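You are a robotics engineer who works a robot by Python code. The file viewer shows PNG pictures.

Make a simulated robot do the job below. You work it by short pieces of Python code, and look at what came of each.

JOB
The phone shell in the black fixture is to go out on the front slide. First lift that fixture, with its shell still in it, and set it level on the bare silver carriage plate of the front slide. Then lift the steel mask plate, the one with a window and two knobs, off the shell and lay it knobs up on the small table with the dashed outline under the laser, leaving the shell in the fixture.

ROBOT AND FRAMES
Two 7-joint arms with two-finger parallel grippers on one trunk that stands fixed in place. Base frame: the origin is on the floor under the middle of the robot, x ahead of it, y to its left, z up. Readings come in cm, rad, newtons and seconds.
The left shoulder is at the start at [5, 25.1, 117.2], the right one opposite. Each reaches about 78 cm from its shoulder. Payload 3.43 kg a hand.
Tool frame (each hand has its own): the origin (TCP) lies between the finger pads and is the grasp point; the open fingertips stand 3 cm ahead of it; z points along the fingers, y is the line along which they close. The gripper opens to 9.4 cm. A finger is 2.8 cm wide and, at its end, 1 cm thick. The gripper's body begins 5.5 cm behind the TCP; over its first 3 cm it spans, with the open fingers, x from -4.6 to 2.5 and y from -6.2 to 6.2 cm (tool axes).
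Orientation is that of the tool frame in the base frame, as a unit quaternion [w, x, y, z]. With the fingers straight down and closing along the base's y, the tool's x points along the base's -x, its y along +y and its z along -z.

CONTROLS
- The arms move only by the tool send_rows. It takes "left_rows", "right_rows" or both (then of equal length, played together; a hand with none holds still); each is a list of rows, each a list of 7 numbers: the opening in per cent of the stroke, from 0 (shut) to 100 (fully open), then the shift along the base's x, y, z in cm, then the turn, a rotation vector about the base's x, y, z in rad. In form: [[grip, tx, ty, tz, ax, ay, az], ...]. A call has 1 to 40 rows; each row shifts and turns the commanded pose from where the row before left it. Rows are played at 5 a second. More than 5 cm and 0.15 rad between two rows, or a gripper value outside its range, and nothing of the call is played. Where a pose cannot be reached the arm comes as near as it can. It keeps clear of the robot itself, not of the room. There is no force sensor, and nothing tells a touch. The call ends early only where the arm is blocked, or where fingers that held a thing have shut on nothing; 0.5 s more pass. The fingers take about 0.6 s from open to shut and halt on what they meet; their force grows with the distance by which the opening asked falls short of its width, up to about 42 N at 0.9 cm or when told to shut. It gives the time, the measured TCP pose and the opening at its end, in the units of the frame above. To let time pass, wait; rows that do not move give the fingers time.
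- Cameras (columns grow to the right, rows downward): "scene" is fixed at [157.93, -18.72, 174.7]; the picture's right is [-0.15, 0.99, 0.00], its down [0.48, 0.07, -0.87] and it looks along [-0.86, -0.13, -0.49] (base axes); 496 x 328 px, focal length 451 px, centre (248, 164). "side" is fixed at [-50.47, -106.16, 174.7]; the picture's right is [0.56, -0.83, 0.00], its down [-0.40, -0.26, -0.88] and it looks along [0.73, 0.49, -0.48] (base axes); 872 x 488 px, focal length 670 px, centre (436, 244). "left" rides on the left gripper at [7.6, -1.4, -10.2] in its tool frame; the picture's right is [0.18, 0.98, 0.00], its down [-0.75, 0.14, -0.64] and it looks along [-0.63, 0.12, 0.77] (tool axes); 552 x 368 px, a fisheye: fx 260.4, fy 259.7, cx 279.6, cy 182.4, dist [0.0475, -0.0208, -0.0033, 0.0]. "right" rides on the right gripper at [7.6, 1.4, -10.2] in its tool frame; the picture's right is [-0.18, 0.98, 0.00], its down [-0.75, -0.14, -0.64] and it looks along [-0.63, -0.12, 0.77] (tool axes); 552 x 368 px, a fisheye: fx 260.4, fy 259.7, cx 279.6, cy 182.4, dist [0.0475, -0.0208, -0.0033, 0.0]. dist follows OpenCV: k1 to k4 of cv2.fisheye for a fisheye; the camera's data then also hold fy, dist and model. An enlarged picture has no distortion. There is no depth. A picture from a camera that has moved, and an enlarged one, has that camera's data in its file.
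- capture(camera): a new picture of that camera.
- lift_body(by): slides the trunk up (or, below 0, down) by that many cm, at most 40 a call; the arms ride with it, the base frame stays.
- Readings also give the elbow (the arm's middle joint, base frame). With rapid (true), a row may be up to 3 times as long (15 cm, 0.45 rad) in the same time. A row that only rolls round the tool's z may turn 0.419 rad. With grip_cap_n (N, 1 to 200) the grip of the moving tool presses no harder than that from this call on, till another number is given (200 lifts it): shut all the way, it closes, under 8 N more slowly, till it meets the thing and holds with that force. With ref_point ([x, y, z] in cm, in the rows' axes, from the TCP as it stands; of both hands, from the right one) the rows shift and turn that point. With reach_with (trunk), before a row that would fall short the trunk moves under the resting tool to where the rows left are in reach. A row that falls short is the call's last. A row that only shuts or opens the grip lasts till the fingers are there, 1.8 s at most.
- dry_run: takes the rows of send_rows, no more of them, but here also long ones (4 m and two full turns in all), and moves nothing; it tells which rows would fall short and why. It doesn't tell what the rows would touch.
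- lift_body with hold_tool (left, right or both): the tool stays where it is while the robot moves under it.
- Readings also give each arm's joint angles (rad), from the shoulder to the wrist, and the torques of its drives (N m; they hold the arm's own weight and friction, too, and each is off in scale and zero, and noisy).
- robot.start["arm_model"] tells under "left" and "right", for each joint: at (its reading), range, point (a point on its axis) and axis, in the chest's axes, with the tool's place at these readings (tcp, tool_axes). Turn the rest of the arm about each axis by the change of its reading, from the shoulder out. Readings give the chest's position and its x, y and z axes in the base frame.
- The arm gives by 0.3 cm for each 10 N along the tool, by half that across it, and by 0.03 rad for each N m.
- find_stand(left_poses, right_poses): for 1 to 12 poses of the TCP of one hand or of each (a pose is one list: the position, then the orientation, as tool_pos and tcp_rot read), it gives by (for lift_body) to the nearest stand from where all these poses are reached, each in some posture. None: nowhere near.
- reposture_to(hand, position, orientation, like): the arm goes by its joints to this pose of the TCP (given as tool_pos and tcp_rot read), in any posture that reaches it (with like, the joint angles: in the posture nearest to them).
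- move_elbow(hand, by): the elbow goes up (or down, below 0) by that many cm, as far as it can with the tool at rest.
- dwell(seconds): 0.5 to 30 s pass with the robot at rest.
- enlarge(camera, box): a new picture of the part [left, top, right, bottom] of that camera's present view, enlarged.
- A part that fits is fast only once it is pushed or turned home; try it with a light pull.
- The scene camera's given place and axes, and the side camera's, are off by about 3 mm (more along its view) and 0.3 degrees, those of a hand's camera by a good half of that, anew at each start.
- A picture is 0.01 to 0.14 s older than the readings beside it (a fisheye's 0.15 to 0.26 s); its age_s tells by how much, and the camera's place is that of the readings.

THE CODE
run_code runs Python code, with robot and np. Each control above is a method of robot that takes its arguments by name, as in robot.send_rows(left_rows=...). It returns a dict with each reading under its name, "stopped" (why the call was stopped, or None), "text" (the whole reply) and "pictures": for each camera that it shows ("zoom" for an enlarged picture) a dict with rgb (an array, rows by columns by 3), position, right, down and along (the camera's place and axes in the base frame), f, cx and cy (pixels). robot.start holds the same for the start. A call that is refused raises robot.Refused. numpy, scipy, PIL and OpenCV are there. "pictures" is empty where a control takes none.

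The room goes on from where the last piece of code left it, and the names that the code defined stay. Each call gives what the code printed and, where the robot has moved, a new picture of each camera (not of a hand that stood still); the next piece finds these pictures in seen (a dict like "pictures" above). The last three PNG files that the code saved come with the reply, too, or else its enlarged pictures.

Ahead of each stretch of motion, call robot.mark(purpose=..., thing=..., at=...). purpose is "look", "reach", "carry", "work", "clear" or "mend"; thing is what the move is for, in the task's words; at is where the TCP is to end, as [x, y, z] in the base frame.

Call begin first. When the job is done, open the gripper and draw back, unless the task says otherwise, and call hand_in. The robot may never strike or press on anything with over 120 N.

Request:
begin()

```text
The code runs in /workdir/runs/start0.
time_s: 0.0
left_tool_pos: [34.1, -0.39, 130.3]
left_tcp_rot: [0.0, -0.001, 1.0, -0.001]
left_width: 9.4
left_joint angles: [2.395, 0.07, -1.555, 1.218, -0.794, 1.885, -1.854]
left_joint torques: [8.39, 3.52, 3.9, -3.38, -0.05, 0.1, -0.02]
left_elbow: [25.23, 24.89, 139.11]
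right_tool_pos: [22.75, -33.25, 129.48]
right_tcp_rot: [0.0, 0.0, 1.0, 0.0]
right_width: 9.37
right_joint angles: [0.26, 2.211, 0.557, 1.916, -0.606, 1.976, -2.475]
right_joint torques: [1.54, 4.86, 3.24, -3.08, 0.01, 0.05, -0.03]
right_elbow: [1.77, -48.3, 135.65]
trunk travel left (down, up): [-38.7, 4.5]
chest position: [0.01, -0.02, 117.19]
chest axes: [[1.0, 0.0002, 0.0], [-0.0002, 1.0, 0.0], [0.0, 0.0, 1.0]]
at 0 s; pictures: scene, right, left, side
```

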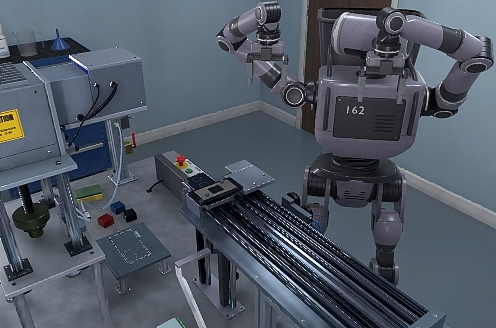

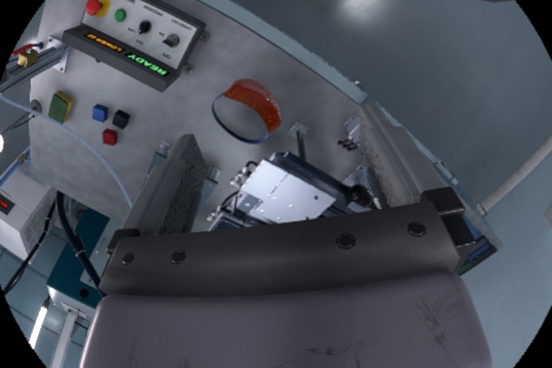

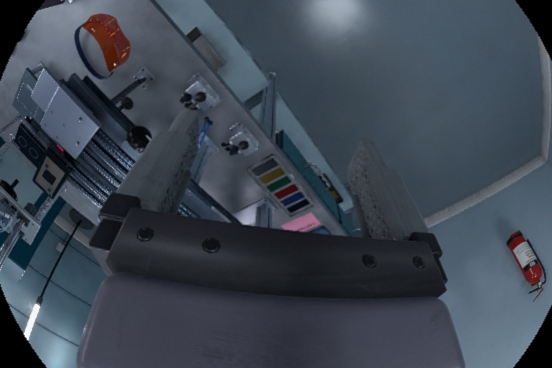

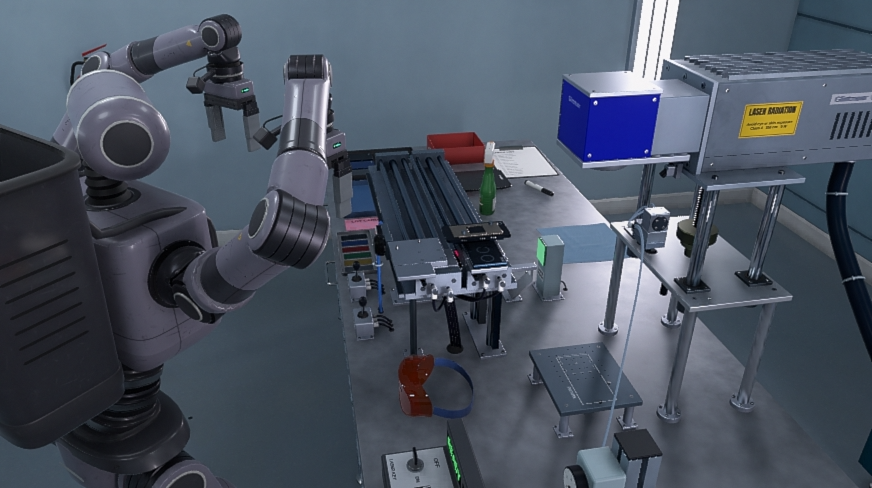

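```python
from PIL import Image
import json
print(robot.start.keys())
for k,v in robot.start['pictures'].items():
    print(k,{a:(b if a!='rgb' else b.shape) for a,b in v.items()})
print(robot.start['arm_model'])
z1=robot.enlarge(camera='scene',box=[170,145,290,225])
z2=robot.enlarge(camera='side',box=[380,205,530,305])
print(z1['text'])
print({a:(b if a!='rgb' else b.shape) for a,b in z1['pictures']['zoom'].items()})
```

```text
dict_keys(['stopped', 'text', 'time_s', 'left_tool_pos', 'left_tcp_rot', 'left_width', 'left_joint angles', 'left_joint torques', 'left_elbow', 'right_tool_pos', 'right_tcp_rot', 'right_width', 'right_joint angles', 'right_joint torques', 'right_elbow', 'trunk travel left (down, up)', 'chest position', 'chest axes', 'pictures', 'arm_model'])
scene {'position': array([157.93, -18.72, 174.7 ]), 'right': array([-0.1513,  0.9885,  0.    ]), 'down': array([ 0.4813,  0.0737, -0.8735]), 'along': array([-0.8634, -0.1321, -0.4869]), 'f': 450.6, 'cx': 248.0, 'cy': 164.0, 'age_s': 0.077, 'rgb': (328, 496, 3)}
right {'position': array([ 15.15, -31.81, 139.7 ]), 'right': array([0.1822, 0.9833, 0.0023]), 'down': array([ 0.7535, -0.1412,  0.642 ]), 'along': array([ 0.6316, -0.1153, -0.7667]), 'f': 260.4, 'cx': 279.6, 'cy': 182.4, 'fy': 259.7, 'dist': array([ 0.0475, -0.0208, -0.0033,  0.    ]), 'model': 'fisheye', 'age_s': 0.179, 'rgb': (368, 552, 3)}
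left {'position': array([ 26.45,  -1.71, 140.55]), 'right': array([-1.855e-01,  9.826e-01, -4.000e-04]), 'down': array([0.7539, 0.1426, 0.6413]), 'along': array([ 0.6302,  0.1187, -0.7673]), 'f': 260.4, 'cx': 279.6, 'cy': 182.4, 'fy': 259.7, 'dist': array([ 0.0475, -0.0208, -0.0033,  0.    ]), 'model': 'fisheye', 'age_s': 0.245, 'rgb': (368, 552, 3)}
side {'position': array([ -50.47, -106.16,  174.7 ]), 'right': array([ 0.5561, -0.8311,  0.    ]), 'down': array([-0.3957, -0.2648, -0.8794]), 'along': array([ 0.7309,  0.489 , -0.4761]), 'f': 670.4, 'cx': 436.0, 'cy': 244.0, 'age_s': 0.095, 'rgb': (488, 872, 3)}
{'left': {'at': [2.39477, 0.06894, -1.55422, 1.21876, -0.79447, 1.88565, -1.85337], 'range': [[-1.15192, 2.96706], [-0.40143, 2.56563], [-2.56563, 2.56563], [0.03491, 2.51327], [-2.86234, 2.86234], [-2.00713, 2.00713], [-3.00197, 3.00197]], 'point': [[5.0, 18.67, 0.0], [5.0, 25.11, 0.0], [11.05, 25.73, 6.54], [25.24, 25.17, 21.91], [28.94, 17.58, 26.11], [34.15, -0.29, 32.19], [34.15, -0.3, 26.69]], 'axis': [[0.0, -1.0, 0.0], [-0.7339, 0.0, 0.6793], [-0.6777, -0.0689, -0.7321], [0.7346, -0.0165, -0.6784], [-0.2662, 0.9125, -0.3105], [0.96, 0.28, -0.0002], [-0.0001, 0.0009, 1.0]], 'slides': [False, False, False, False, False, False, False], 'tcp': [34.15, -0.31, 13.19], 'tool_axes': [[-1.0, -0.0012, -0.0001], [-0.0012, 1.0, -0.0009], [0.0001, -0.0009, -1.0]]}, 'right': {'at': [0.26023, 2.21081, 0.55606, 1.91672, -0.60493, 1.97624, -2.47453], 'range': [[-1.15192, 2.96706], [-0.40143, 2.56563], [-2.56563, 2.56563], [0.03491, 2.51327], [-2.86234, 2.86234], [-2.00713, 2.00713], [-3.00197, 3.00197]], 'point': [[5.0, -18.67, 0.0], [5.0, -25.11, 0.0], [3.63, -32.28, 5.15], [1.85, -48.35, 18.43], [8.7, -44.41, 23.58], [22.83, -33.27, 31.31], [22.83, -33.27, 25.81]], 'axis':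 [[0.0, -1.0, 0.0], [-0.9663, 0.0, -0.2572], [-0.1536, -0.8021, 0.5771], [-0.6853, 0.5072, 0.5225], [0.7218, 0.5686, 0.3947], [-0.6188, 0.7855, 0.0], [0.0002, 0.0002, -1.0]], 'slides': [False, False, False, False, False, False, False], 'tcp': [22.84, -33.27, 12.31], 'tool_axes': [[-1.0, -0.0001, -0.0002], [-0.0001, 1.0, 0.0002], [0.0002, 0.0002, -1.0]]}}
4.10 times; it has an f, cx and cy of its own
{'position': array([157.93, -18.72, 174.7 ]), 'right': array([-0.1513,  0.9885,  0.    ]), 'down': array([ 0.4813,  0.0737, -0.8735]), 'along': array([-0.8634, -0.1321, -0.4869]), 'f': 1847.4, 'cx': 321.8, 'cy': 77.9, 'age_s': 0.077, 'rgb': (328, 496, 3)}
at 0 s; pictures: 002_zoom.png, 003_zoom.png
```

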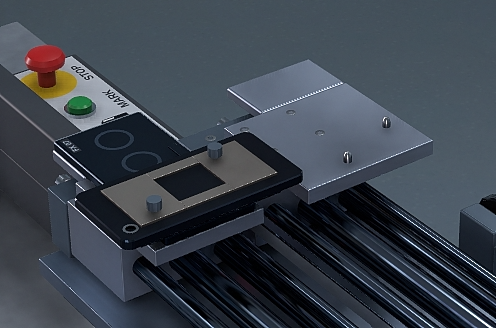

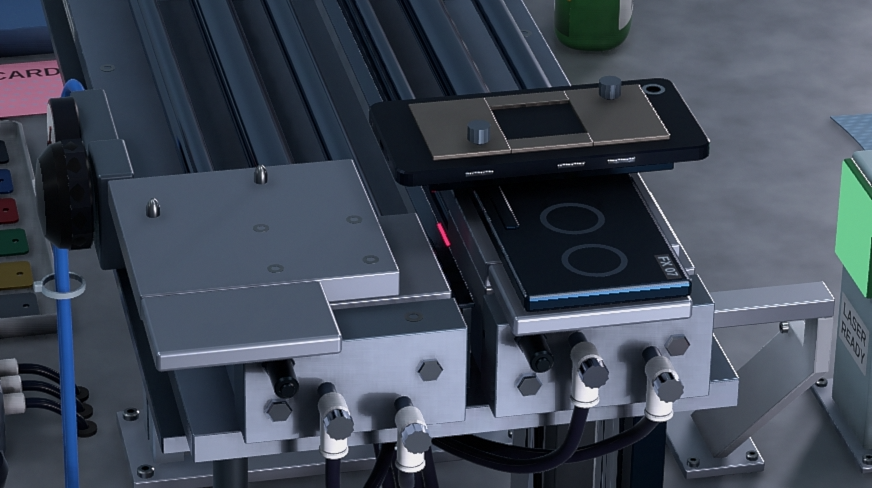

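```python
def Z(cam,box,name=None,up=1):
    r=robot.enlarge(camera=cam,box=box)
    p=r['pictures']['zoom']
    if name:
        im=Image.fromarray(p['rgb'].astype(np.uint8))
        if up!=1: im=im.resize((int(im.width*up),int(im.height*up)),Image.LANCZOS)
        im.save(name)
    return p
sA=Z('scene',[176,164,256,217],'sA.png',2)
dA=Z('side',[430,212,530,280],'dA.png',1.5)
lA=Z('left',[0,60,135,210],'lA.png',2)
for p in (sA,dA,lA): print({a:(b if a!='rgb' else b.shape) for a,b in p.items()})
```

```text
{'position': array([157.93, -18.72, 174.7 ]), 'right': array([-0.1513,  0.9885,  0.    ]), 'down': array([ 0.4813,  0.0737, -0.8735]), 'along': array([-0.8634, -0.1321, -0.4869]), 'f': 2788.5, 'cx': 446.0, 'cy': 0.0, 'age_s': 0.077, 'rgb': (328, 496, 3)}
{'position': array([ -50.47, -106.16,  174.7 ]), 'right': array([ 0.5561, -0.8311,  0.    ]), 'down': array([-0.3957, -0.2648, -0.8794]), 'along': array([ 0.7309,  0.489 , -0.4761]), 'f': 4811.0, 'cx': 120.2, 'cy': 229.6, 'age_s': 0.095, 'rgb': (488, 872, 3)}
{'position': array([ 26.45,  -1.71, 140.55]), 'right': array([-1.855e-01,  9.826e-01, -4.000e-04]), 'down': array([0.7539, 0.1426, 0.6413]), 'along': array([ 0.6302,  0.1187, -0.7673]), 'f': 238.1, 'cx': 510.4, 'cy': 510.4, 'age_s': 0.245, 'rgb': (552, 552, 3)}
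at 0 s; pictures: sA.png, dA.png, lA.png
```

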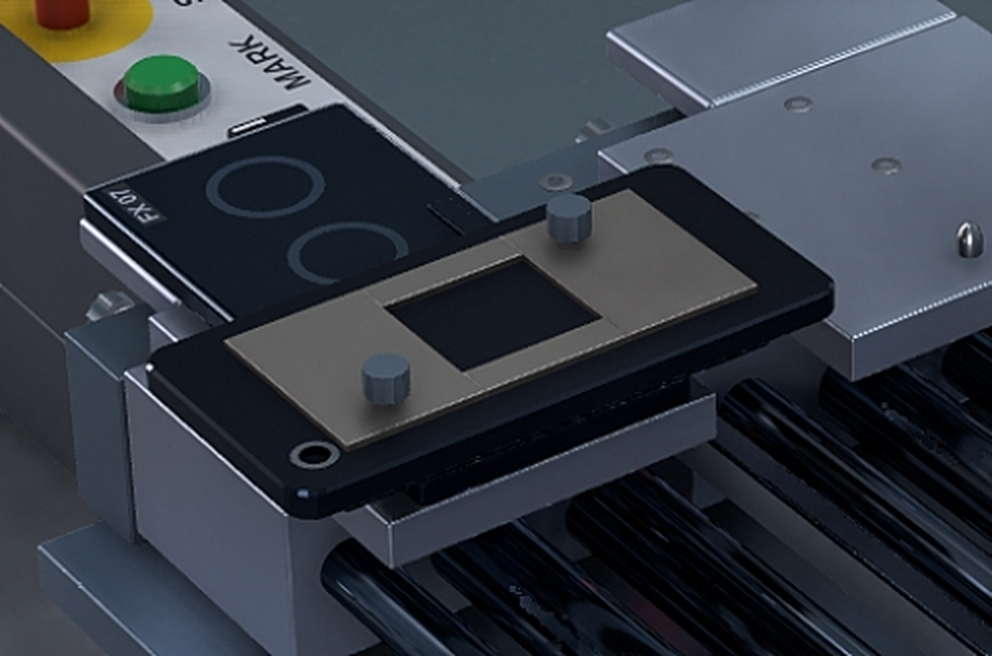

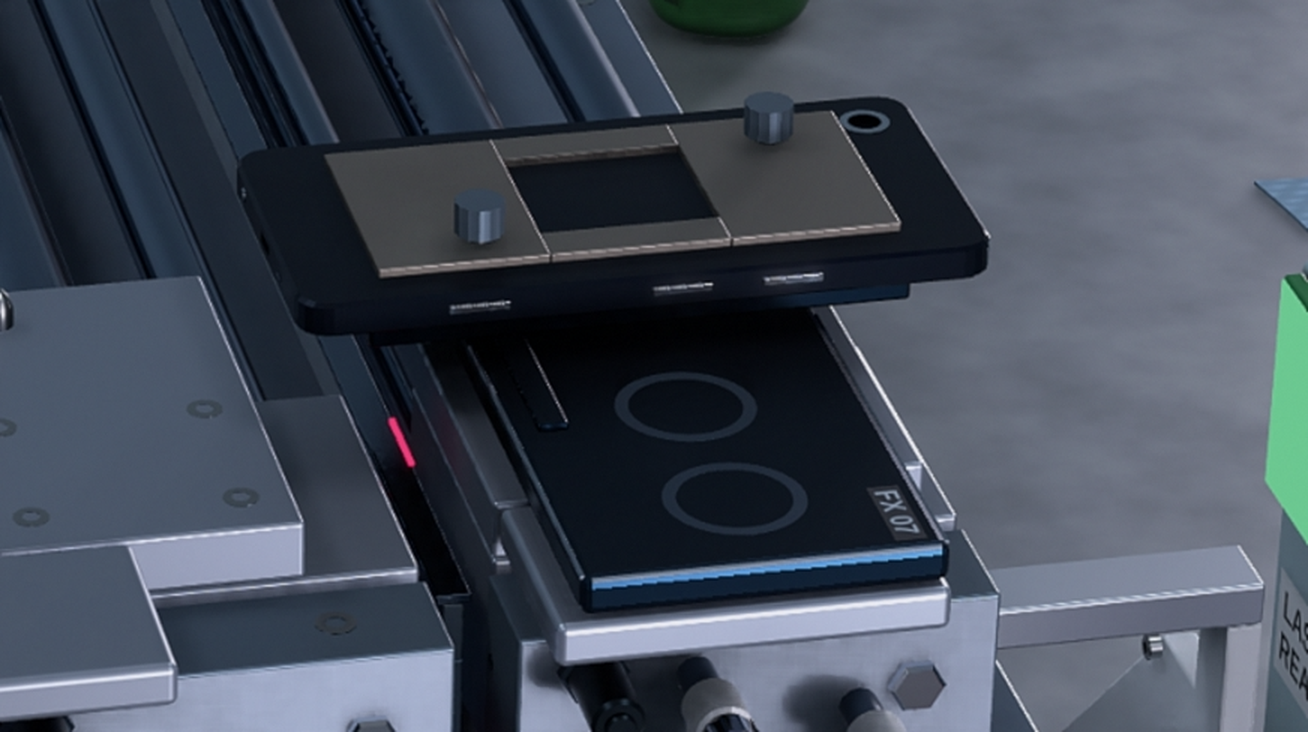

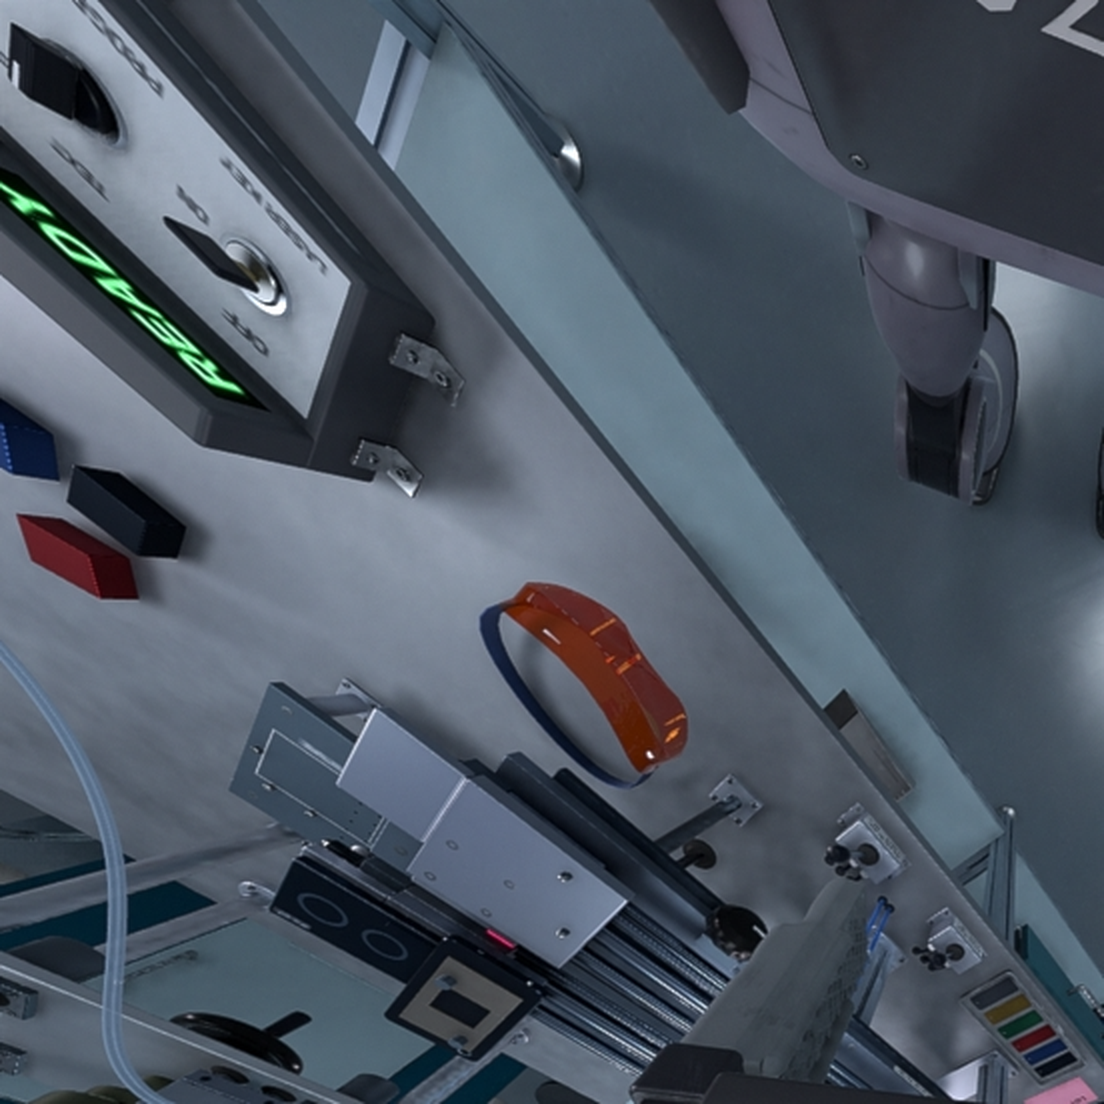

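```python
np.set_printoptions(precision=2,suppress=True)
import cv2
def ray(p,u,v,up=1):
    u=(u+0.5)/up-0.5; v=(v+0.5)/up-0.5
    if p.get('model')=='fisheye':
        K=np.array([[p['f'],0,p['cx']],[0,p['fy'],p['cy']],[0,0,1.]])
        x,y=cv2.fisheye.undistortPoints(np.array([[[u,v]]],float),K,np.array(p['dist'],float))[0,0]
    else:
        x=(u-p['cx'])/p['f']; y=(v-p['cy'])/p.get('fy',p['f'])
    d=np.array(p['along'])+x*np.array(p['right'])+y*np.array(p['down'])
    return np.array(p['position'],float),d/np.linalg.norm(d)
def tri(*rays):
    A=np.zeros((3,3));b=np.zeros(3)
    for o,d in rays:
        M=np.eye(3)-np.outer(d,d);A+=M;b+=M@o
    x=np.linalg.solve(A,b)
    return x,[round(float(np.linalg.norm(np.cross(x-o,d))),2) for o,d in rays]
def onz(r,z):
    o,d=r; return o+d*(z-o[2])/d[2]
def proj(p,X,up=1):
    X=np.atleast_2d(np.array(X,float))-p['position']
    c=np.stack([X@p['right'],X@p['down'],X@p['along']],1)
    if p.get('model')=='fisheye':
        r=np.hypot(c[:,0],c[:,1]);th=np.arctan2(r,c[:,2]);k=p['dist']
        td=th*(1+k[0]*th**2+k[1]*th**4+k[2]*th**6+k[3]*th**8)
        uv=np.stack([p['cx']+p['f']*td*c[:,0]/r,p['cy']+p['fy']*td*c[:,1]/r],1)
    else:
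        uv=np.stack([p['cx']+p['f']*c[:,0]/c[:,2],p['cy']+p.get('fy',p['f'])*c[:,1]/c[:,2]],1)
    return (uv+0.5)*up-0.5
F={'mA':((224,342),(899,224)),'mB':((347,446),(834,111)),'mC':((757,285),(325,154)),'mD':((630,190),(380,270)),
'k1':((386,366),(769,102)),'k2':((569,206),(479,200)),'r1':((265,187),(734,498)),'r2':((347,254),(685,406)),
'tFX':((86,192),(945,541)),'t2':((340,102),(585,577)),'cam':((316,455),(865,121)),
'scr1':((658,156),(240,497)),'scr2':((798,103),(31,517)),'plc':((598,151),(302,522)),'plc2':((851,336),(200,277))}
P={}
for k,(a,b) in F.items():
    P[k],e=tri(ray(sA,*a,2),ray(dA,*b,1.5));print(k,P[k],e)
sB=Z('scene',[212,152,292,205],'sB.png',2)
dB=Z('side',[378,222,478,290],'dB.png',1.5)
rB=Z('right',[200,130,380,250],'rB.png',2)
```

```text
mA [ 60.54 -48.37 110.08] [0.26, 0.26]
mB [ 64.12 -44.86 110.1 ] [0.32, 0.32]
mC [ 56.8  -37.47 110.17] [0.32, 0.32]
mD [ 53.27 -40.98 110.16] [0.33, 0.33]
k1 [ 62.27 -44.4  110.94] [0.3, 0.3]
k2 [ 55.44 -41.88 110.98] [0.3, 0.3]
r1 [ 51.75 -49.8  108.58] [0.27, 0.27]
r2 [ 54.31 -47.25 108.58] [0.27, 0.27]
tFX [ 52.52 -53.81 108.56] [0.26, 0.26]
t2 [ 47.73 -49.   108.59] [0.27, 0.27]
cam [ 64.32 -45.47 109.95] [0.32, 0.32]
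scr1 [ 47.85 -41.39 107.83] [0.29, 0.29]
scr2 [ 45.02 -38.56 107.87] [0.32, 0.32]
plc [ 47.76 -42.84 107.79] [0.29, 0.29]
plc2 [ 54.88 -35.75 107.78] [0.36, 0.36]
at 0 s; pictures: sB.png, dB.png, rB.png
```

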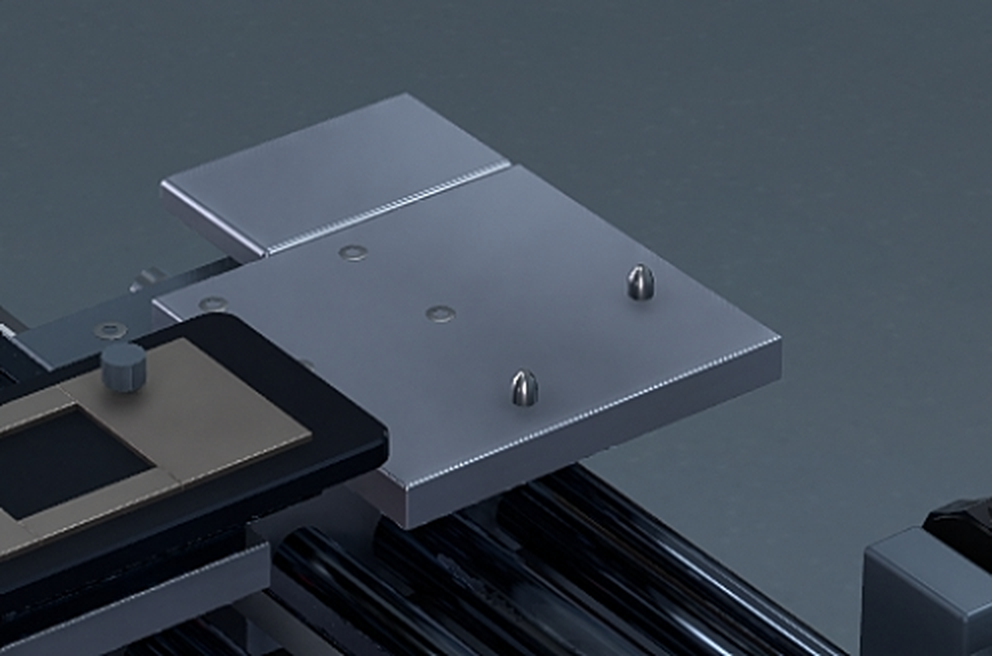

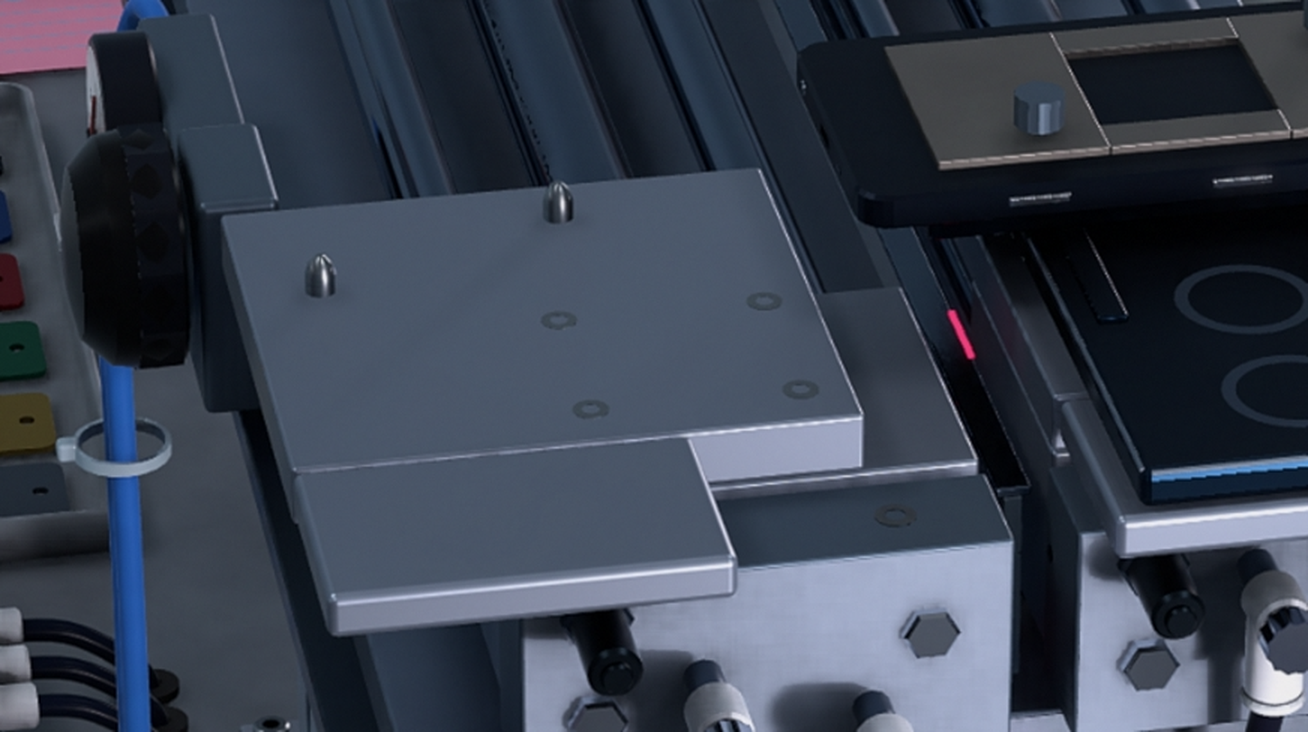

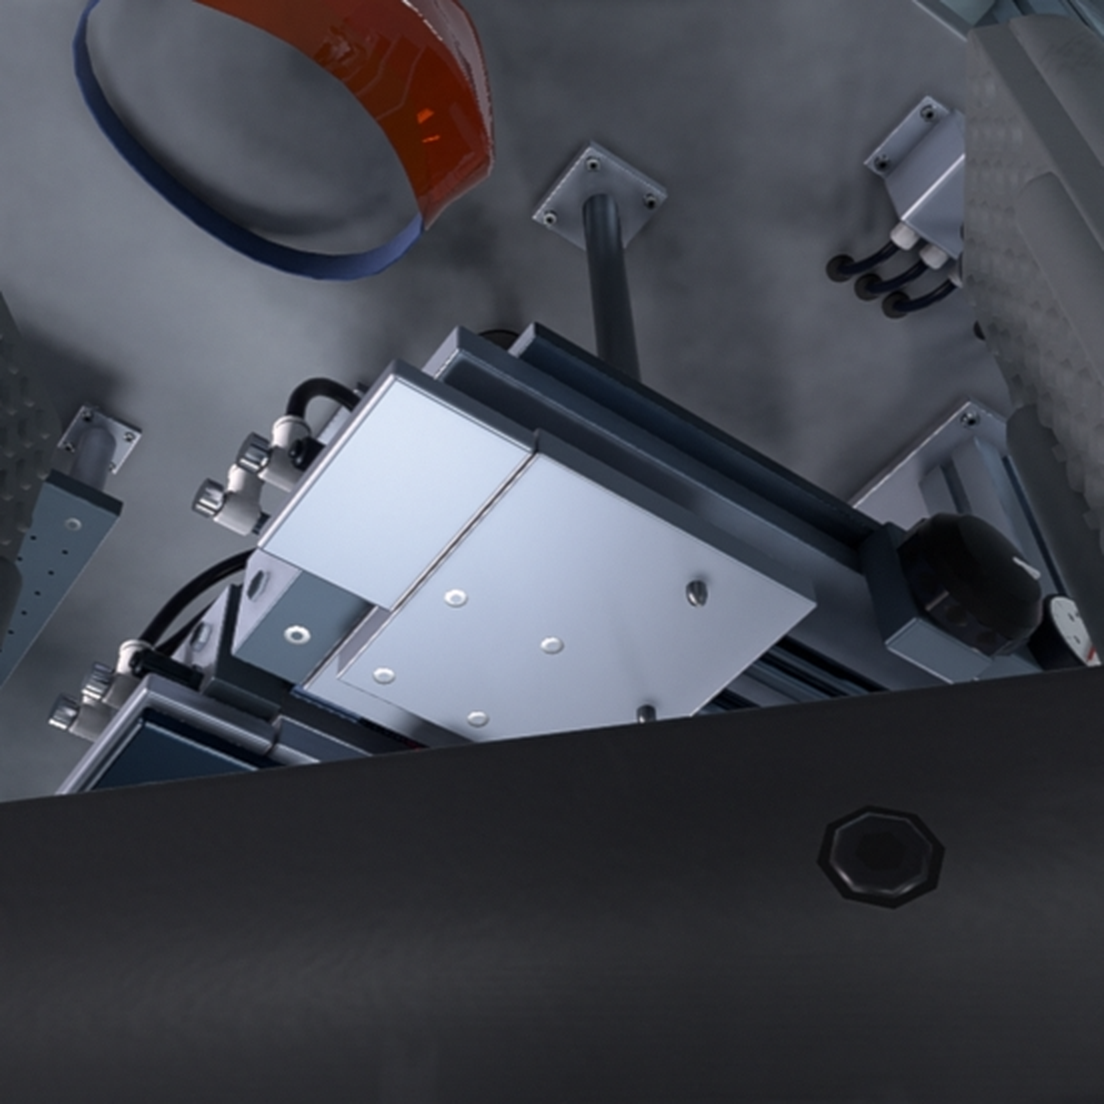

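```python
OBS={}
def add(name,cam,p,uv,up): OBS.setdefault(name,[]).append((cam,p,uv,up))
for k,(a,b) in F.items():
    add(k,'scene',sA,a,2);add(k,'side',dA,b,1.5)
G={'pin1b':((640,294),(320,290),(697,588)), 'pin2b':((524,400),(558,216),None),
'pin1t':((640,263),(321,254),None),'pin2t':((524,369),(558,181),None),
'scr3':((440,314),(558,320),(552,645)),
'plc3':((781,336),(222,216),(817,603)),
'plc4':((519,165),(294,471),(537,452)),
'ext1':((406,93),(333,596),(396,374)),
'ext2':((162,181),(733,558),(260,546)),
'scr4':(None,(764,301),(478,718))}
for k,(a,b,c) in G.items():
    if a: add(k,'scene',sB,a,2)
    if b: add(k,'side',dB,b,1.5)
    if c: add(k,'right',rB,c,2)
add('scr1','right',rB,(384,676),2);add('scr2','right',rB,(456,597),2);add('plc','right',rB,(337,678),2)
for k,uv in {'scr1':(430,876),'scr2':(452,845),'scr3':(509,884),'scr4':(486,912),'plc3':(628,903),'plc2':(559,967),'r1':(322,909),'r2':(385,943),'ext1':(376,709),'ext2':(336,784)}.items(): add(k,'left',lA,uv,2)
for k,o in OBS.items():
    P[k],e=tri(*[ray(p,*uv,up) for c,p,uv,up in o]);print(k,P[k],e,[c for c,*_ in o])
sC=Z('scene',[85,210,185,290],'sC.png',2)
dC=Z('side',[510,330,660,440],'dC.png',1.5)
dD=Z('side',[480,30,872,460],'dD.png',1.5)
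```

```text
mA [ 60.54 -48.37 110.08] [0.26, 0.26] ['scene', 'side']
mB [ 64.12 -44.86 110.1 ] [0.32, 0.32] ['scene', 'side']
mC [ 56.8  -37.47 110.17] [0.32, 0.32] ['scene', 'side']
mD [ 53.27 -40.98 110.16] [0.33, 0.33] ['scene', 'side']
k1 [ 62.27 -44.4  110.94] [0.3, 0.3] ['scene', 'side']
k2 [ 55.44 -41.88 110.98] [0.3, 0.3] ['scene', 'side']
r1 [ 51.91 -49.65 108.45] [0.32, 0.32, 0.26] ['scene', 'side', 'left']
r2 [ 54.43 -47.1  108.41] [0.32, 0.34, 0.31] ['scene', 'side', 'left']
tFX [ 52.52 -53.81 108.56] [0.26, 0.26] ['scene', 'side']
t2 [ 47.73 -49.   108.59] [0.27, 0.27] ['scene', 'side']
cam [ 64.32 -45.47 109.95] [0.32, 0.32] ['scene', 'side']
scr1 [ 48.   -41.13 107.64] [0.37, 0.41, 0.26, 0.2] ['scene', 'side', 'right', 'left']
scr2 [ 45.16 -38.3  107.67] [0.4, 0.44, 0.28, 0.22] ['scene', 'side', 'right', 'left']
plc [ 47.79 -42.66 107.67] [0.26, 0.41, 0.33] ['scene', 'side', 'right']
plc2 [ 55.01 -35.56 107.62] [0.4, 0.43, 0.33] ['scene', 'side', 'left']
pin1b [ 45.93 -31.39 107.77] [0.25, 0.46, 0.32] ['scene', 'side', 'right']
pin2b [ 51.01 -33.61 107.82] [0.33, 0.33] ['scene', 'side']
pin1t [ 45.97 -31.59 108.67] [0.35, 0.35] ['scene', 'side']
pin2t [ 50.98 -33.62 108.63] [0.34, 0.34] ['scene', 'side']
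scr3 [ 47.61 -35.82 107.66] [0.36, 0.44, 0.25, 0.2] ['scene', 'side', 'right', 'left']
plc3 [ 47.48 -27.83 107.65] [0.4, 0.46, 0.31, 0.28] ['scene', 'side', 'right', 'left']
plc4 [ 40.15 -35.12 107.73] [0.27, 0.45, 0.27] ['scene', 'side', 'right']
ext1 [ 37.11 -38.28 107.62] [0.41, 0.43, 0.28, 0.26] ['scene', 'side', 'right', 'left']
ext2 [ 42.25 -43.47 107.56] [0.37, 0.41, 0.3, 0.19] ['scene', 'side', 'right', 'left']
scr4 [ 50.78 -38.71 107.28] [0.25, 0.25, 0.12] ['side', 'right', 'left']
at 0 s; pictures: sC.png, dC.png, dD.png
```

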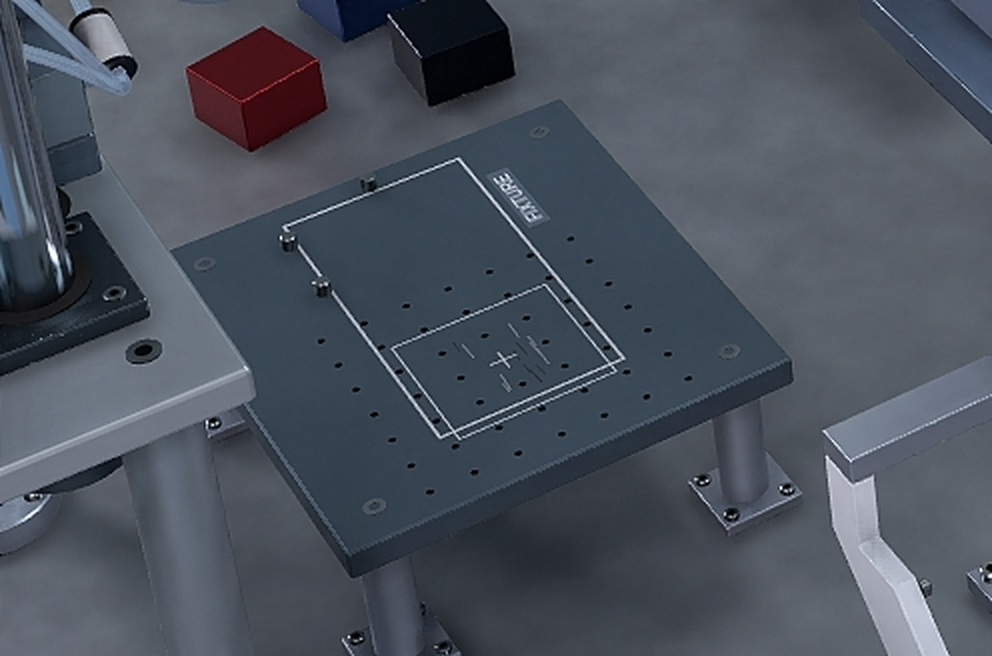

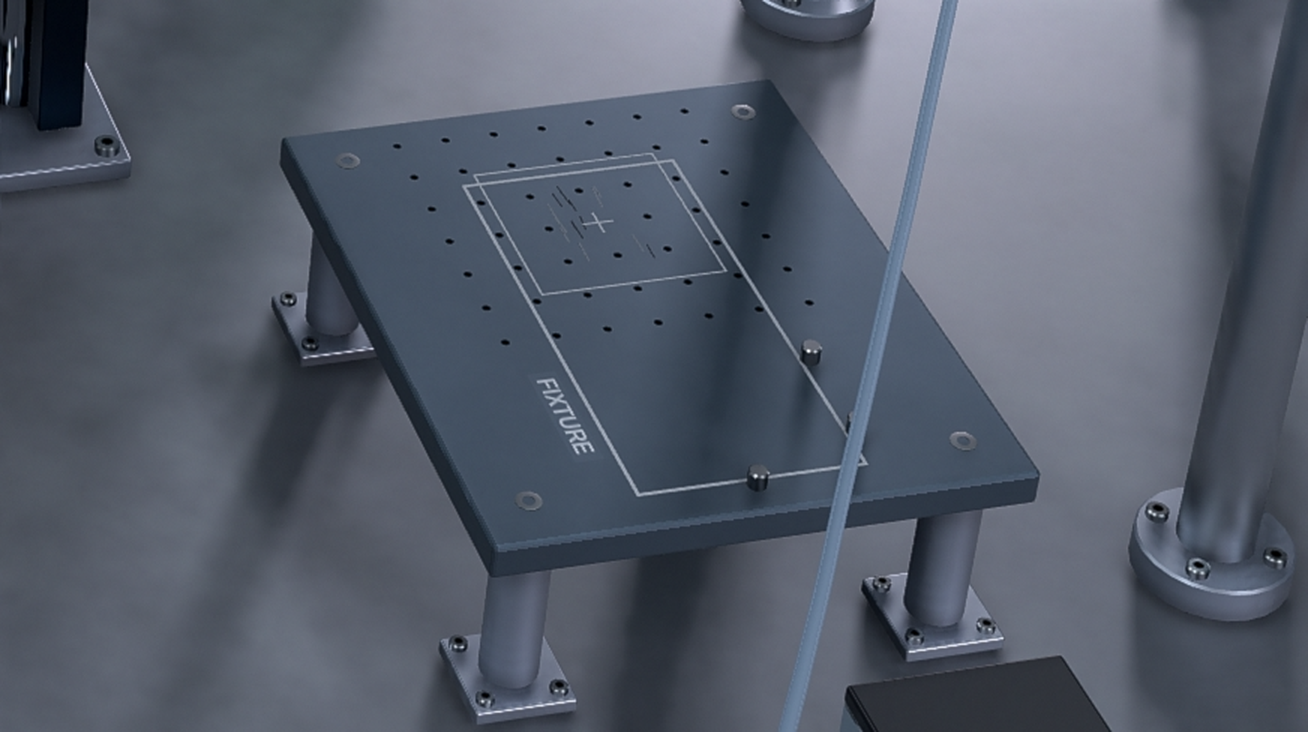

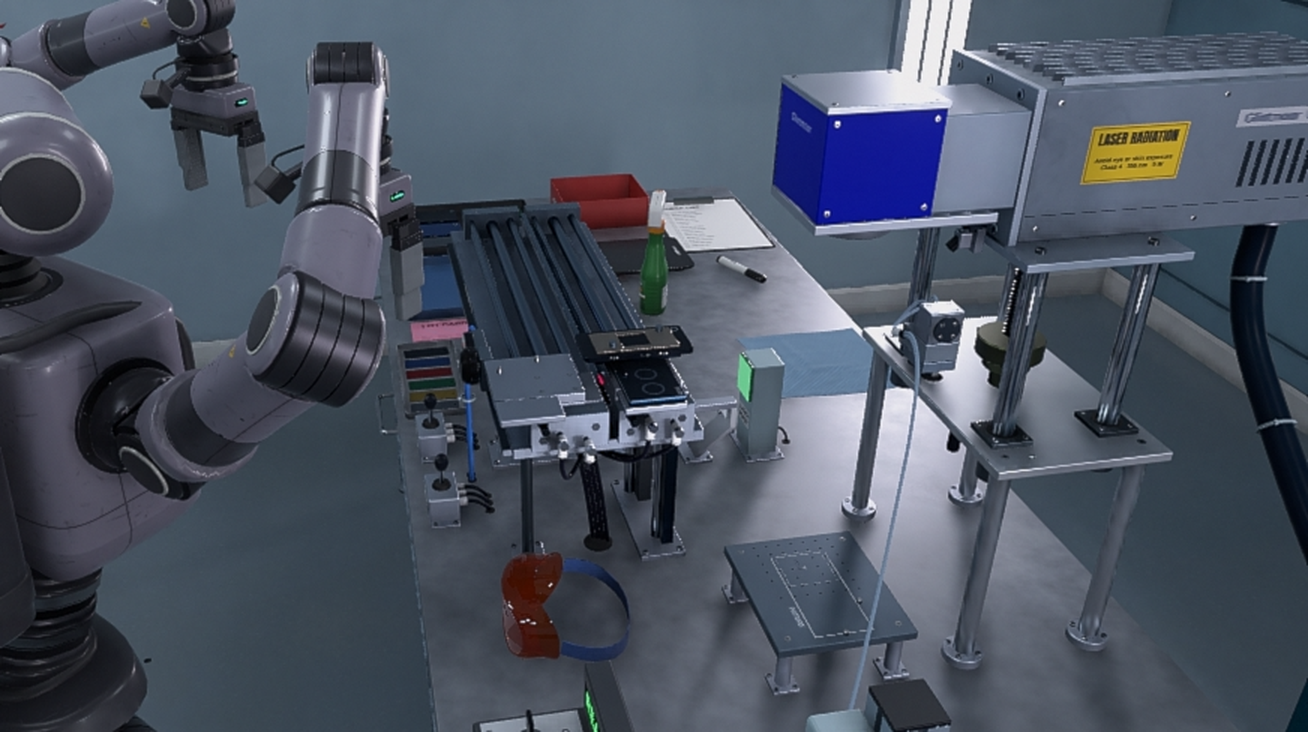

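```python
H={'cross':((503,361),(598,223)),'ts1':((729,351),(347,160)),'ts2':((374,506),(743,112)),'ts3':((539,132),(528,500)),'ts4':((204,263),(962,440)),
'o1':((624,358),(464,186)),'o2':((441,437),(674,161)),'o3':((459,158),(639,494)),'o4':((284,227),(866,463)),
'tp1':((368,181),(758,471)),'tp2':((321,283),(811,346)),'tc1':((792,360),(283,139)),'tc2':((350,555),(769,80)),'tc3':((561,99),(495,548))}
for k,(a,b) in H.items():
    add(k,'scene',sC,a,2);add(k,'side',dC,b,1.5)
add('ts1','right',rB,(73,524),2)
U=np.array([1,1,0])/2**.5;V=np.array([1,-1,0])/2**.5
def uvz(x): return np.array([x@U,x@V,x[2]])
for k in list(H):
    P[k],e=tri(*[ray(p,*uv,up) for c,p,uv,up in OBS[k]]);print(k,P[k],uvz(P[k]),e)
sE=Z('scene',[0,30,200,200],'sE.png',2)
dE=Z('side',[530,50,800,270],'dE.png',1.5)
rE=Z('right',[0,0,260,300],'rE.png',2)
```

```text
cross [ 59.28 -68.13  85.23] [-6.26 90.09 85.23] [0.23, 0.23]
ts1 [ 57.77 -59.88  85.21] [-1.49 83.19 85.21] [0.25, 0.42, 0.37]
ts2 [ 67.26 -69.77  85.24] [-1.78 96.9  85.24] [0.23, 0.23]
ts3 [ 46.06 -71.65  85.39] [-18.1   83.23  85.39] [0.21, 0.21]
ts4 [ 55.68 -81.29  85.32] [-18.11  96.86  85.32] [0.17, 0.17]
o1 [ 58.55 -63.8   85.3 ] [-3.71 86.51 85.3 ] [0.26, 0.26]
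o2 [ 63.55 -68.86  85.24] [-3.75 93.62 85.24] [0.28, 0.28]
o3 [ 48.11 -74.21  85.36] [-18.45  86.49  85.36] [0.23, 0.23]
o4 [ 53.15 -79.25  85.29] [-18.46  93.62  85.29] [0.2, 0.2]
tp1 [ 50.52 -76.88  85.76] [-18.64  90.09  85.76] [0.2, 0.2]
tp2 [ 56.68 -76.14  85.79] [-13.76  93.92  85.79] [0.19, 0.19]
tc1 [ 57.65 -57.76  85.19] [-0.08 81.61 85.19] [0.31, 0.31]
tc2 [ 69.55 -69.74  85.1 ] [-0.14 98.49 85.1 ] [0.27, 0.27]
tc3 [ 43.74 -71.63  85.31] [-19.72  81.58  85.31] [0.24, 0.24]
at 0 s; pictures: sE.png, dE.png, rE.png
```

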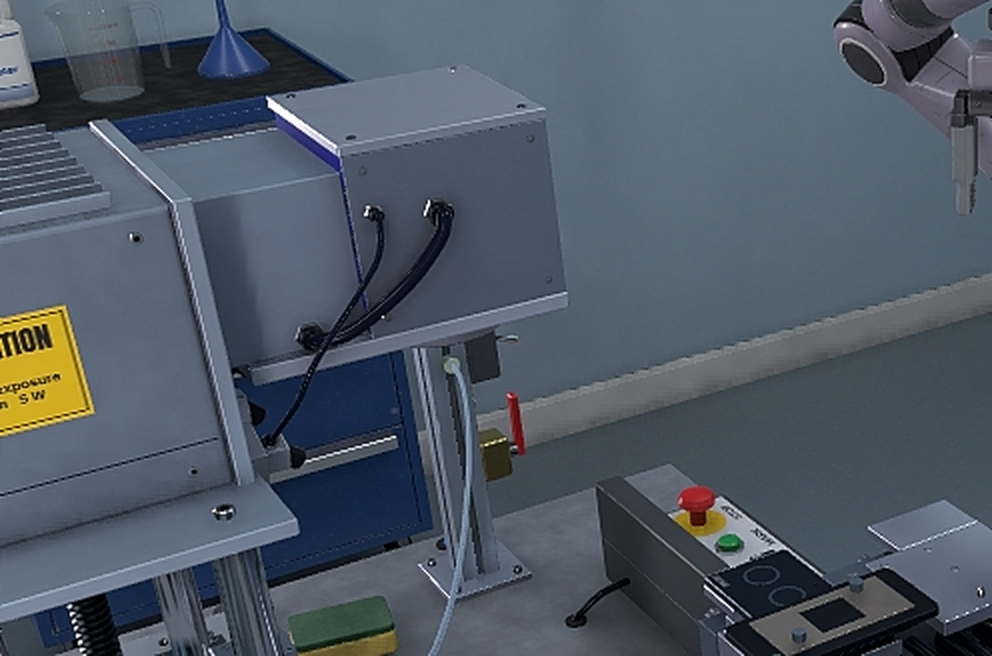

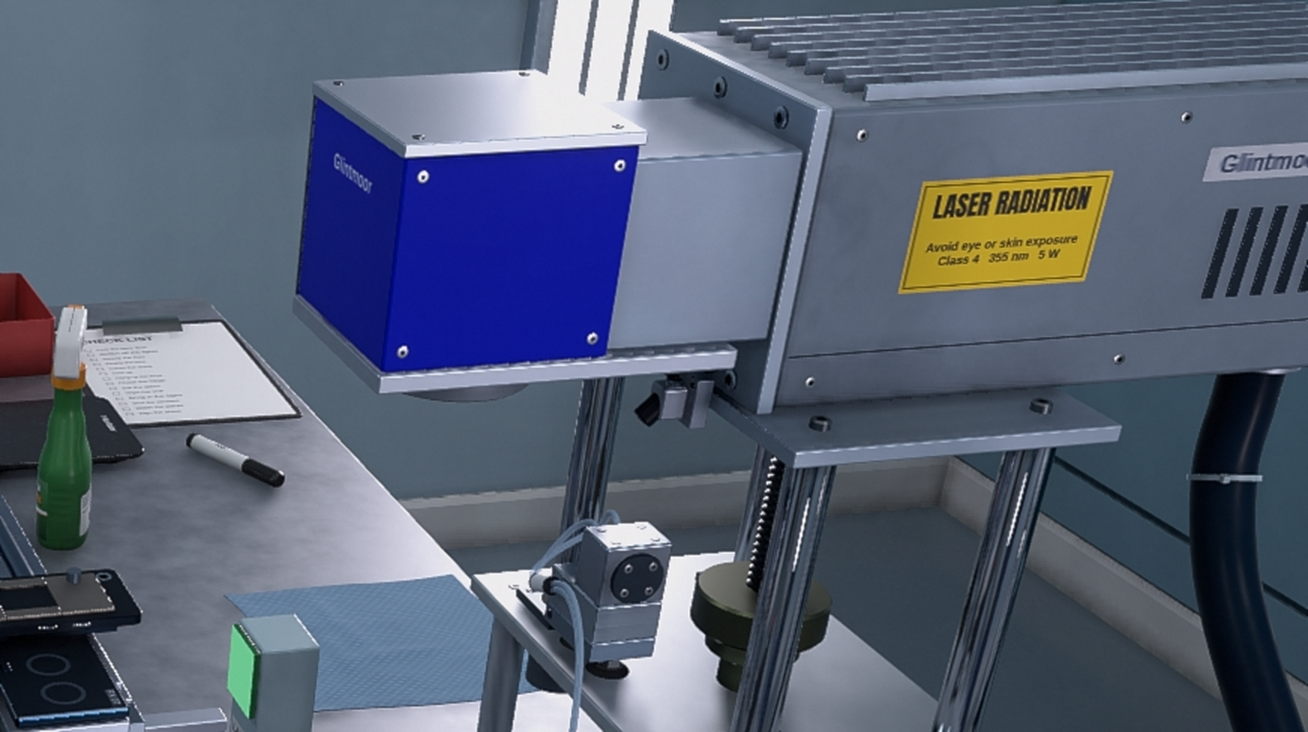

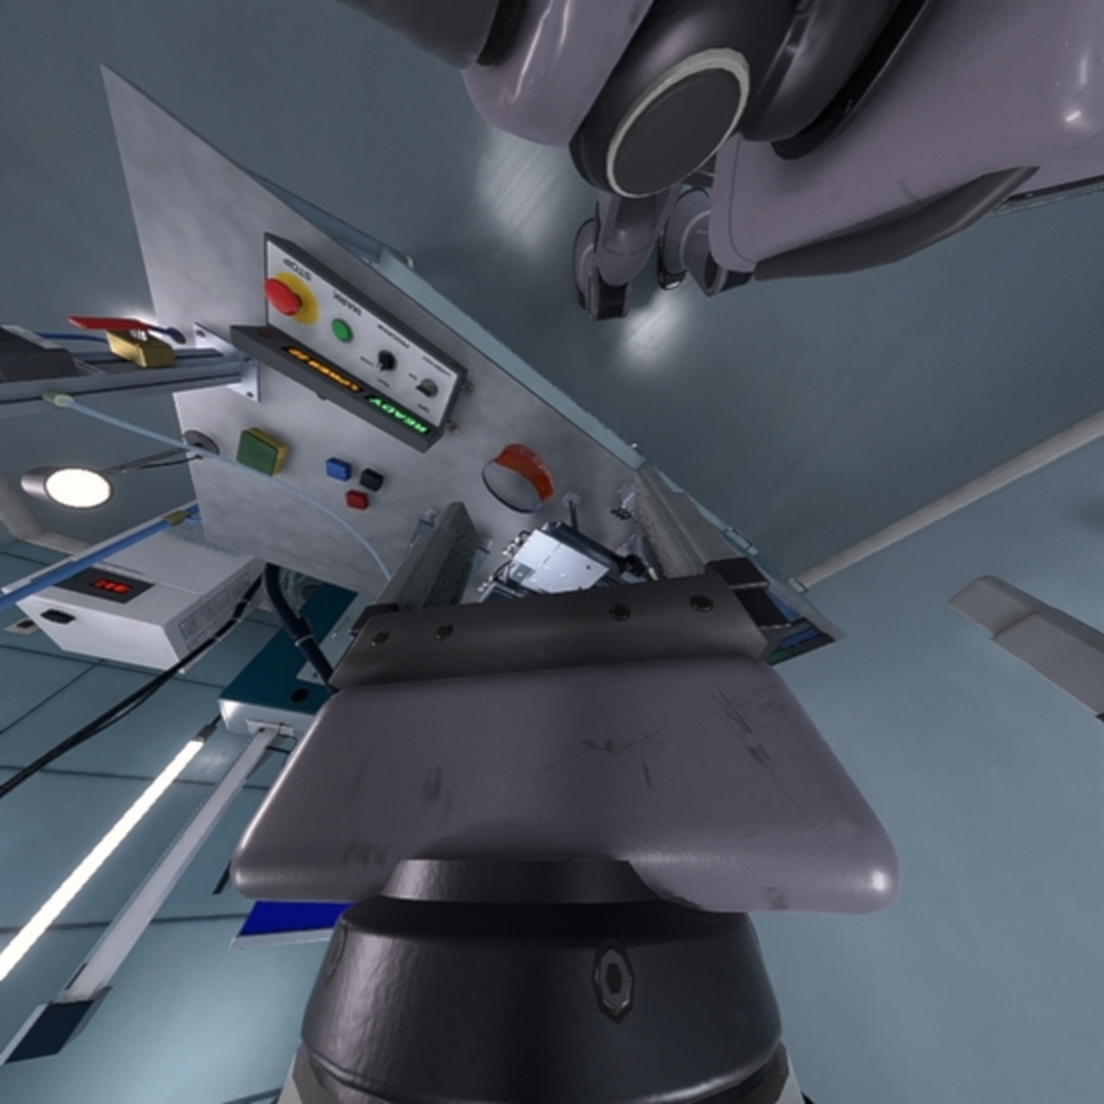

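```python
L={'L1':((521,106),(338,83)),'L2':((351,138),(524,73)),'L3':((453,69),(419,137)),'L4':((291,96),(618,127)),'Lb':((568,305),(293,313))}
for k,(a,b) in L.items():
    add(k,'scene',sE,a,2);add(k,'side',dE,b,1.5)
    P[k],e=tri(*[ray(p,*uv,up) for c,p,uv,up in OBS[k]]);print(k,P[k],uvz(P[k]),e)
from scipy.optimize import least_squares
from scipy.spatial.transform import Rotation as Rot
CAMS=['scene','side','left','right']
COR={c:np.zeros(6) for c in CAMS}
def corr(p,c,x=None):
    x=COR[c] if x is None else x
    M=np.stack([p['right'],p['down'],p['along']],1)
    M2=M@Rot.from_rotvec(x[3:]).as_matrix()
    q=dict(p);q['position']=np.array(p['position'])+M@x[:3];q['right'],q['down'],q['along']=M2.T
    return q
def BA(extra=None):
    names=[k for k in OBS if len(OBS[k])>1]
    for k in names:
        if k not in P: P[k]=tri(*[ray(corr(p,c),*uv,up) for c,p,uv,up in OBS[k]])[0]
    def res(x):
        r=[]
        for i,c in enumerate(CAMS):
            s=1 if i<2 else 0.55
            r+=list(x[6*i:6*i+3]/(np.array([.2,.2,.4])*s))+list(x[6*i+3:6*i+6]/(np.radians(.2)*s))
        for j,k in enumerate(names):
            X=x[24+3*j:27+3*j]
            for c,p,uv,up in OBS[k]:
                i=CAMS.index(c)
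                q=corr(p,c,x[6*i:6*i+6])
                r+=list((proj(q,X,up)[0]-uv)/1.5)
        return np.array(r)
    x0=np.concatenate([COR[c] for c in CAMS]+[P[k] for k in names])
    s=least_squares(res,x0,loss='soft_l1',f_scale=2)
    for i,c in enumerate(CAMS): COR[c]=s.x[6*i:6*i+6];print(c,COR[c][:3],np.degrees(COR[c][3:]))
    for j,k in enumerate(names): P[k]=s.x[24+3*j:27+3*j]
    print('rms',np.sqrt(np.mean(s.fun[24:]**2)),np.abs(s.fun).max())
BA()
for k in P: print(k,P[k],uvz(P[k]))
```

```text
L1 [ 58.92 -60.77 145.16] [ -1.31  84.63 145.16] [0.12, 0.12]
L2 [ 66.41 -68.1  145.11] [ -1.19  95.11 145.11] [0.1, 0.1]
L3 [ 51.45 -68.26 145.19] [-11.88  84.64 145.19] [0.11, 0.11]
L4 [ 58.77 -75.64 145.12] [-11.92  95.04 145.12] [0.04, 0.04]
Lb [ 58.89 -59.35 132.28] [ -0.32  83.61 132.28] [0.19, 0.19]
scene [-0.01  0.08  0.14] [-0.19  0.05  0.13]
side [-0.03  0.1  -0.15] [ 0.05 -0.22 -0.05]
left [ 0.   -0.05 -0.07] [ 0.03  0.04 -0.03]
right [ 0.03  0.1  -0.03] [-0.01 -0.07  0.03]
rms 0.36987136606503923 1.7305820491837949
mA [ 60.75 -47.95 109.83] [  9.05  76.86 109.83]
mB [ 64.3  -44.45 109.85] [ 14.04  76.9  109.85]
mC [ 56.93 -37.07 109.89] [ 14.05  66.47 109.89]
mD [ 53.42 -40.58 109.87] [  9.08  66.47 109.87]
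k1 [ 62.45 -43.99 110.69] [ 13.05  75.27 110.69]
k2 [ 55.6  -41.47 110.7 ] [  9.99  68.64 110.7 ]
r1 [ 51.93 -49.4  108.3 ] [  1.79  71.65 108.3 ]
r2 [ 54.49 -46.85 108.29] [  5.4   71.65 108.29]
tFX [ 52.75 -53.4  108.28] [ -0.46  75.06 108.28]
t2 [ 47.92 -48.59 108.28] [ -0.48  68.25 108.28]
cam [ 64.51 -45.06 109.71] [ 13.75  77.48 109.71]
scr1 [ 48.01 -40.98 107.52] [  4.97  62.93 107.52]
scr2 [ 45.16 -38.15 107.53] [  4.95  58.91 107.53]
plc [ 47.91 -42.44 107.48] [  3.87  63.88 107.48]
plc2 [ 54.99 -35.35 107.48] [ 13.89  63.88 107.48]
pin1b [ 46.07 -31.14 107.53] [ 10.55  54.6  107.53]
pin2b [ 51.1  -33.21 107.51] [ 12.65  59.61 107.51]
pin1t [ 46.04 -31.19 108.34] [ 10.5   54.61 108.34]
pin2t [ 51.07 -33.23 108.31] [ 12.62  59.61 108.31]
scr3 [ 47.64 -35.66 107.53] [  8.47  58.9  107.53]
plc3 [ 47.44 -27.7  107.5 ] [ 13.96  53.13 107.5 ]
plc4 [ 40.29 -34.87 107.47] [  3.83  53.15 107.47]
ext1 [ 37.12 -38.13 107.47] [ -0.72  53.21 107.47]
ext2 [ 42.27 -43.32 107.43] [ -0.74  60.52 107.43]
scr4 [ 50.47 -38.5  107.52] [  8.46  62.91 107.52]
cross [ 59.5  -67.75  84.94] [-5.83 89.98 84.94]
ts1 [ 57.88 -59.7   85.03] [-1.29 83.14 85.03]
ts2 [ 67.49 -69.39  85.  ] [-1.34 96.78 85.  ]
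ts3 [ 46.28 -71.29  85.04] [-17.68  83.13  85.04]
ts4 [ 55.92 -80.92  85.02] [-17.68  96.76  85.02]
o1 [ 58.76 -63.42  85.  ] [-3.29 86.39 85.  ]
o2 [ 63.77 -68.48  84.97] [-3.33 93.52 84.97]
o3 [ 48.34 -73.85  85.02] [-18.04  86.4   85.02]
o4 [ 53.39 -78.89  84.99] [-18.03  93.53  84.99]
tp1 [ 50.76 -76.52  85.44] [-18.22  90.    85.44]
tp2 [ 56.92 -75.77  85.5 ] [-13.33  93.82  85.5 ]
tc1 [ 57.85 -57.38  84.89] [ 0.33 81.48 84.89]
tc2 [ 69.77 -69.36  84.87] [ 0.29 98.38 84.87]
tc3 [ 43.97 -71.28  84.95] [-19.32  81.49  84.95]
L1 [ 59.59 -60.15 144.95] [ -0.39  84.67 144.95]
L2 [ 67.12 -67.46 144.93] [ -0.24  95.16 144.93]
L3 [ 52.2  -67.63 144.95] [-10.91  84.73 144.95]
L4 [ 59.46 -75.03 144.91] [-11.01  95.09 144.91]
Lb [ 59.32 -58.84 132.06] [  0.34  83.55 132.06]
at 0 s; pictures: none, as the robot has not moved
```

```python
def ZG(cam,box,name,up=1,g=0.5):
    p=Z(cam,box)
    a=(255*(p['rgb']/255.)**g).astype(np.uint8)
    im=Image.fromarray(a);im=im.resize((int(im.width*up),int(im.height*up)),Image.LANCZOS);im.save(name);return p
sF=ZG('scene',[180,168,250,214],'sF.png',2.5)
dF=ZG('side',[442,218,518,280],'dF.png',1.5)
lF=ZG('left',[10,115,80,200],'lF.png',2)
```

```text
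at 0 s; pictures: sF.png, dF.png, lF.png
```

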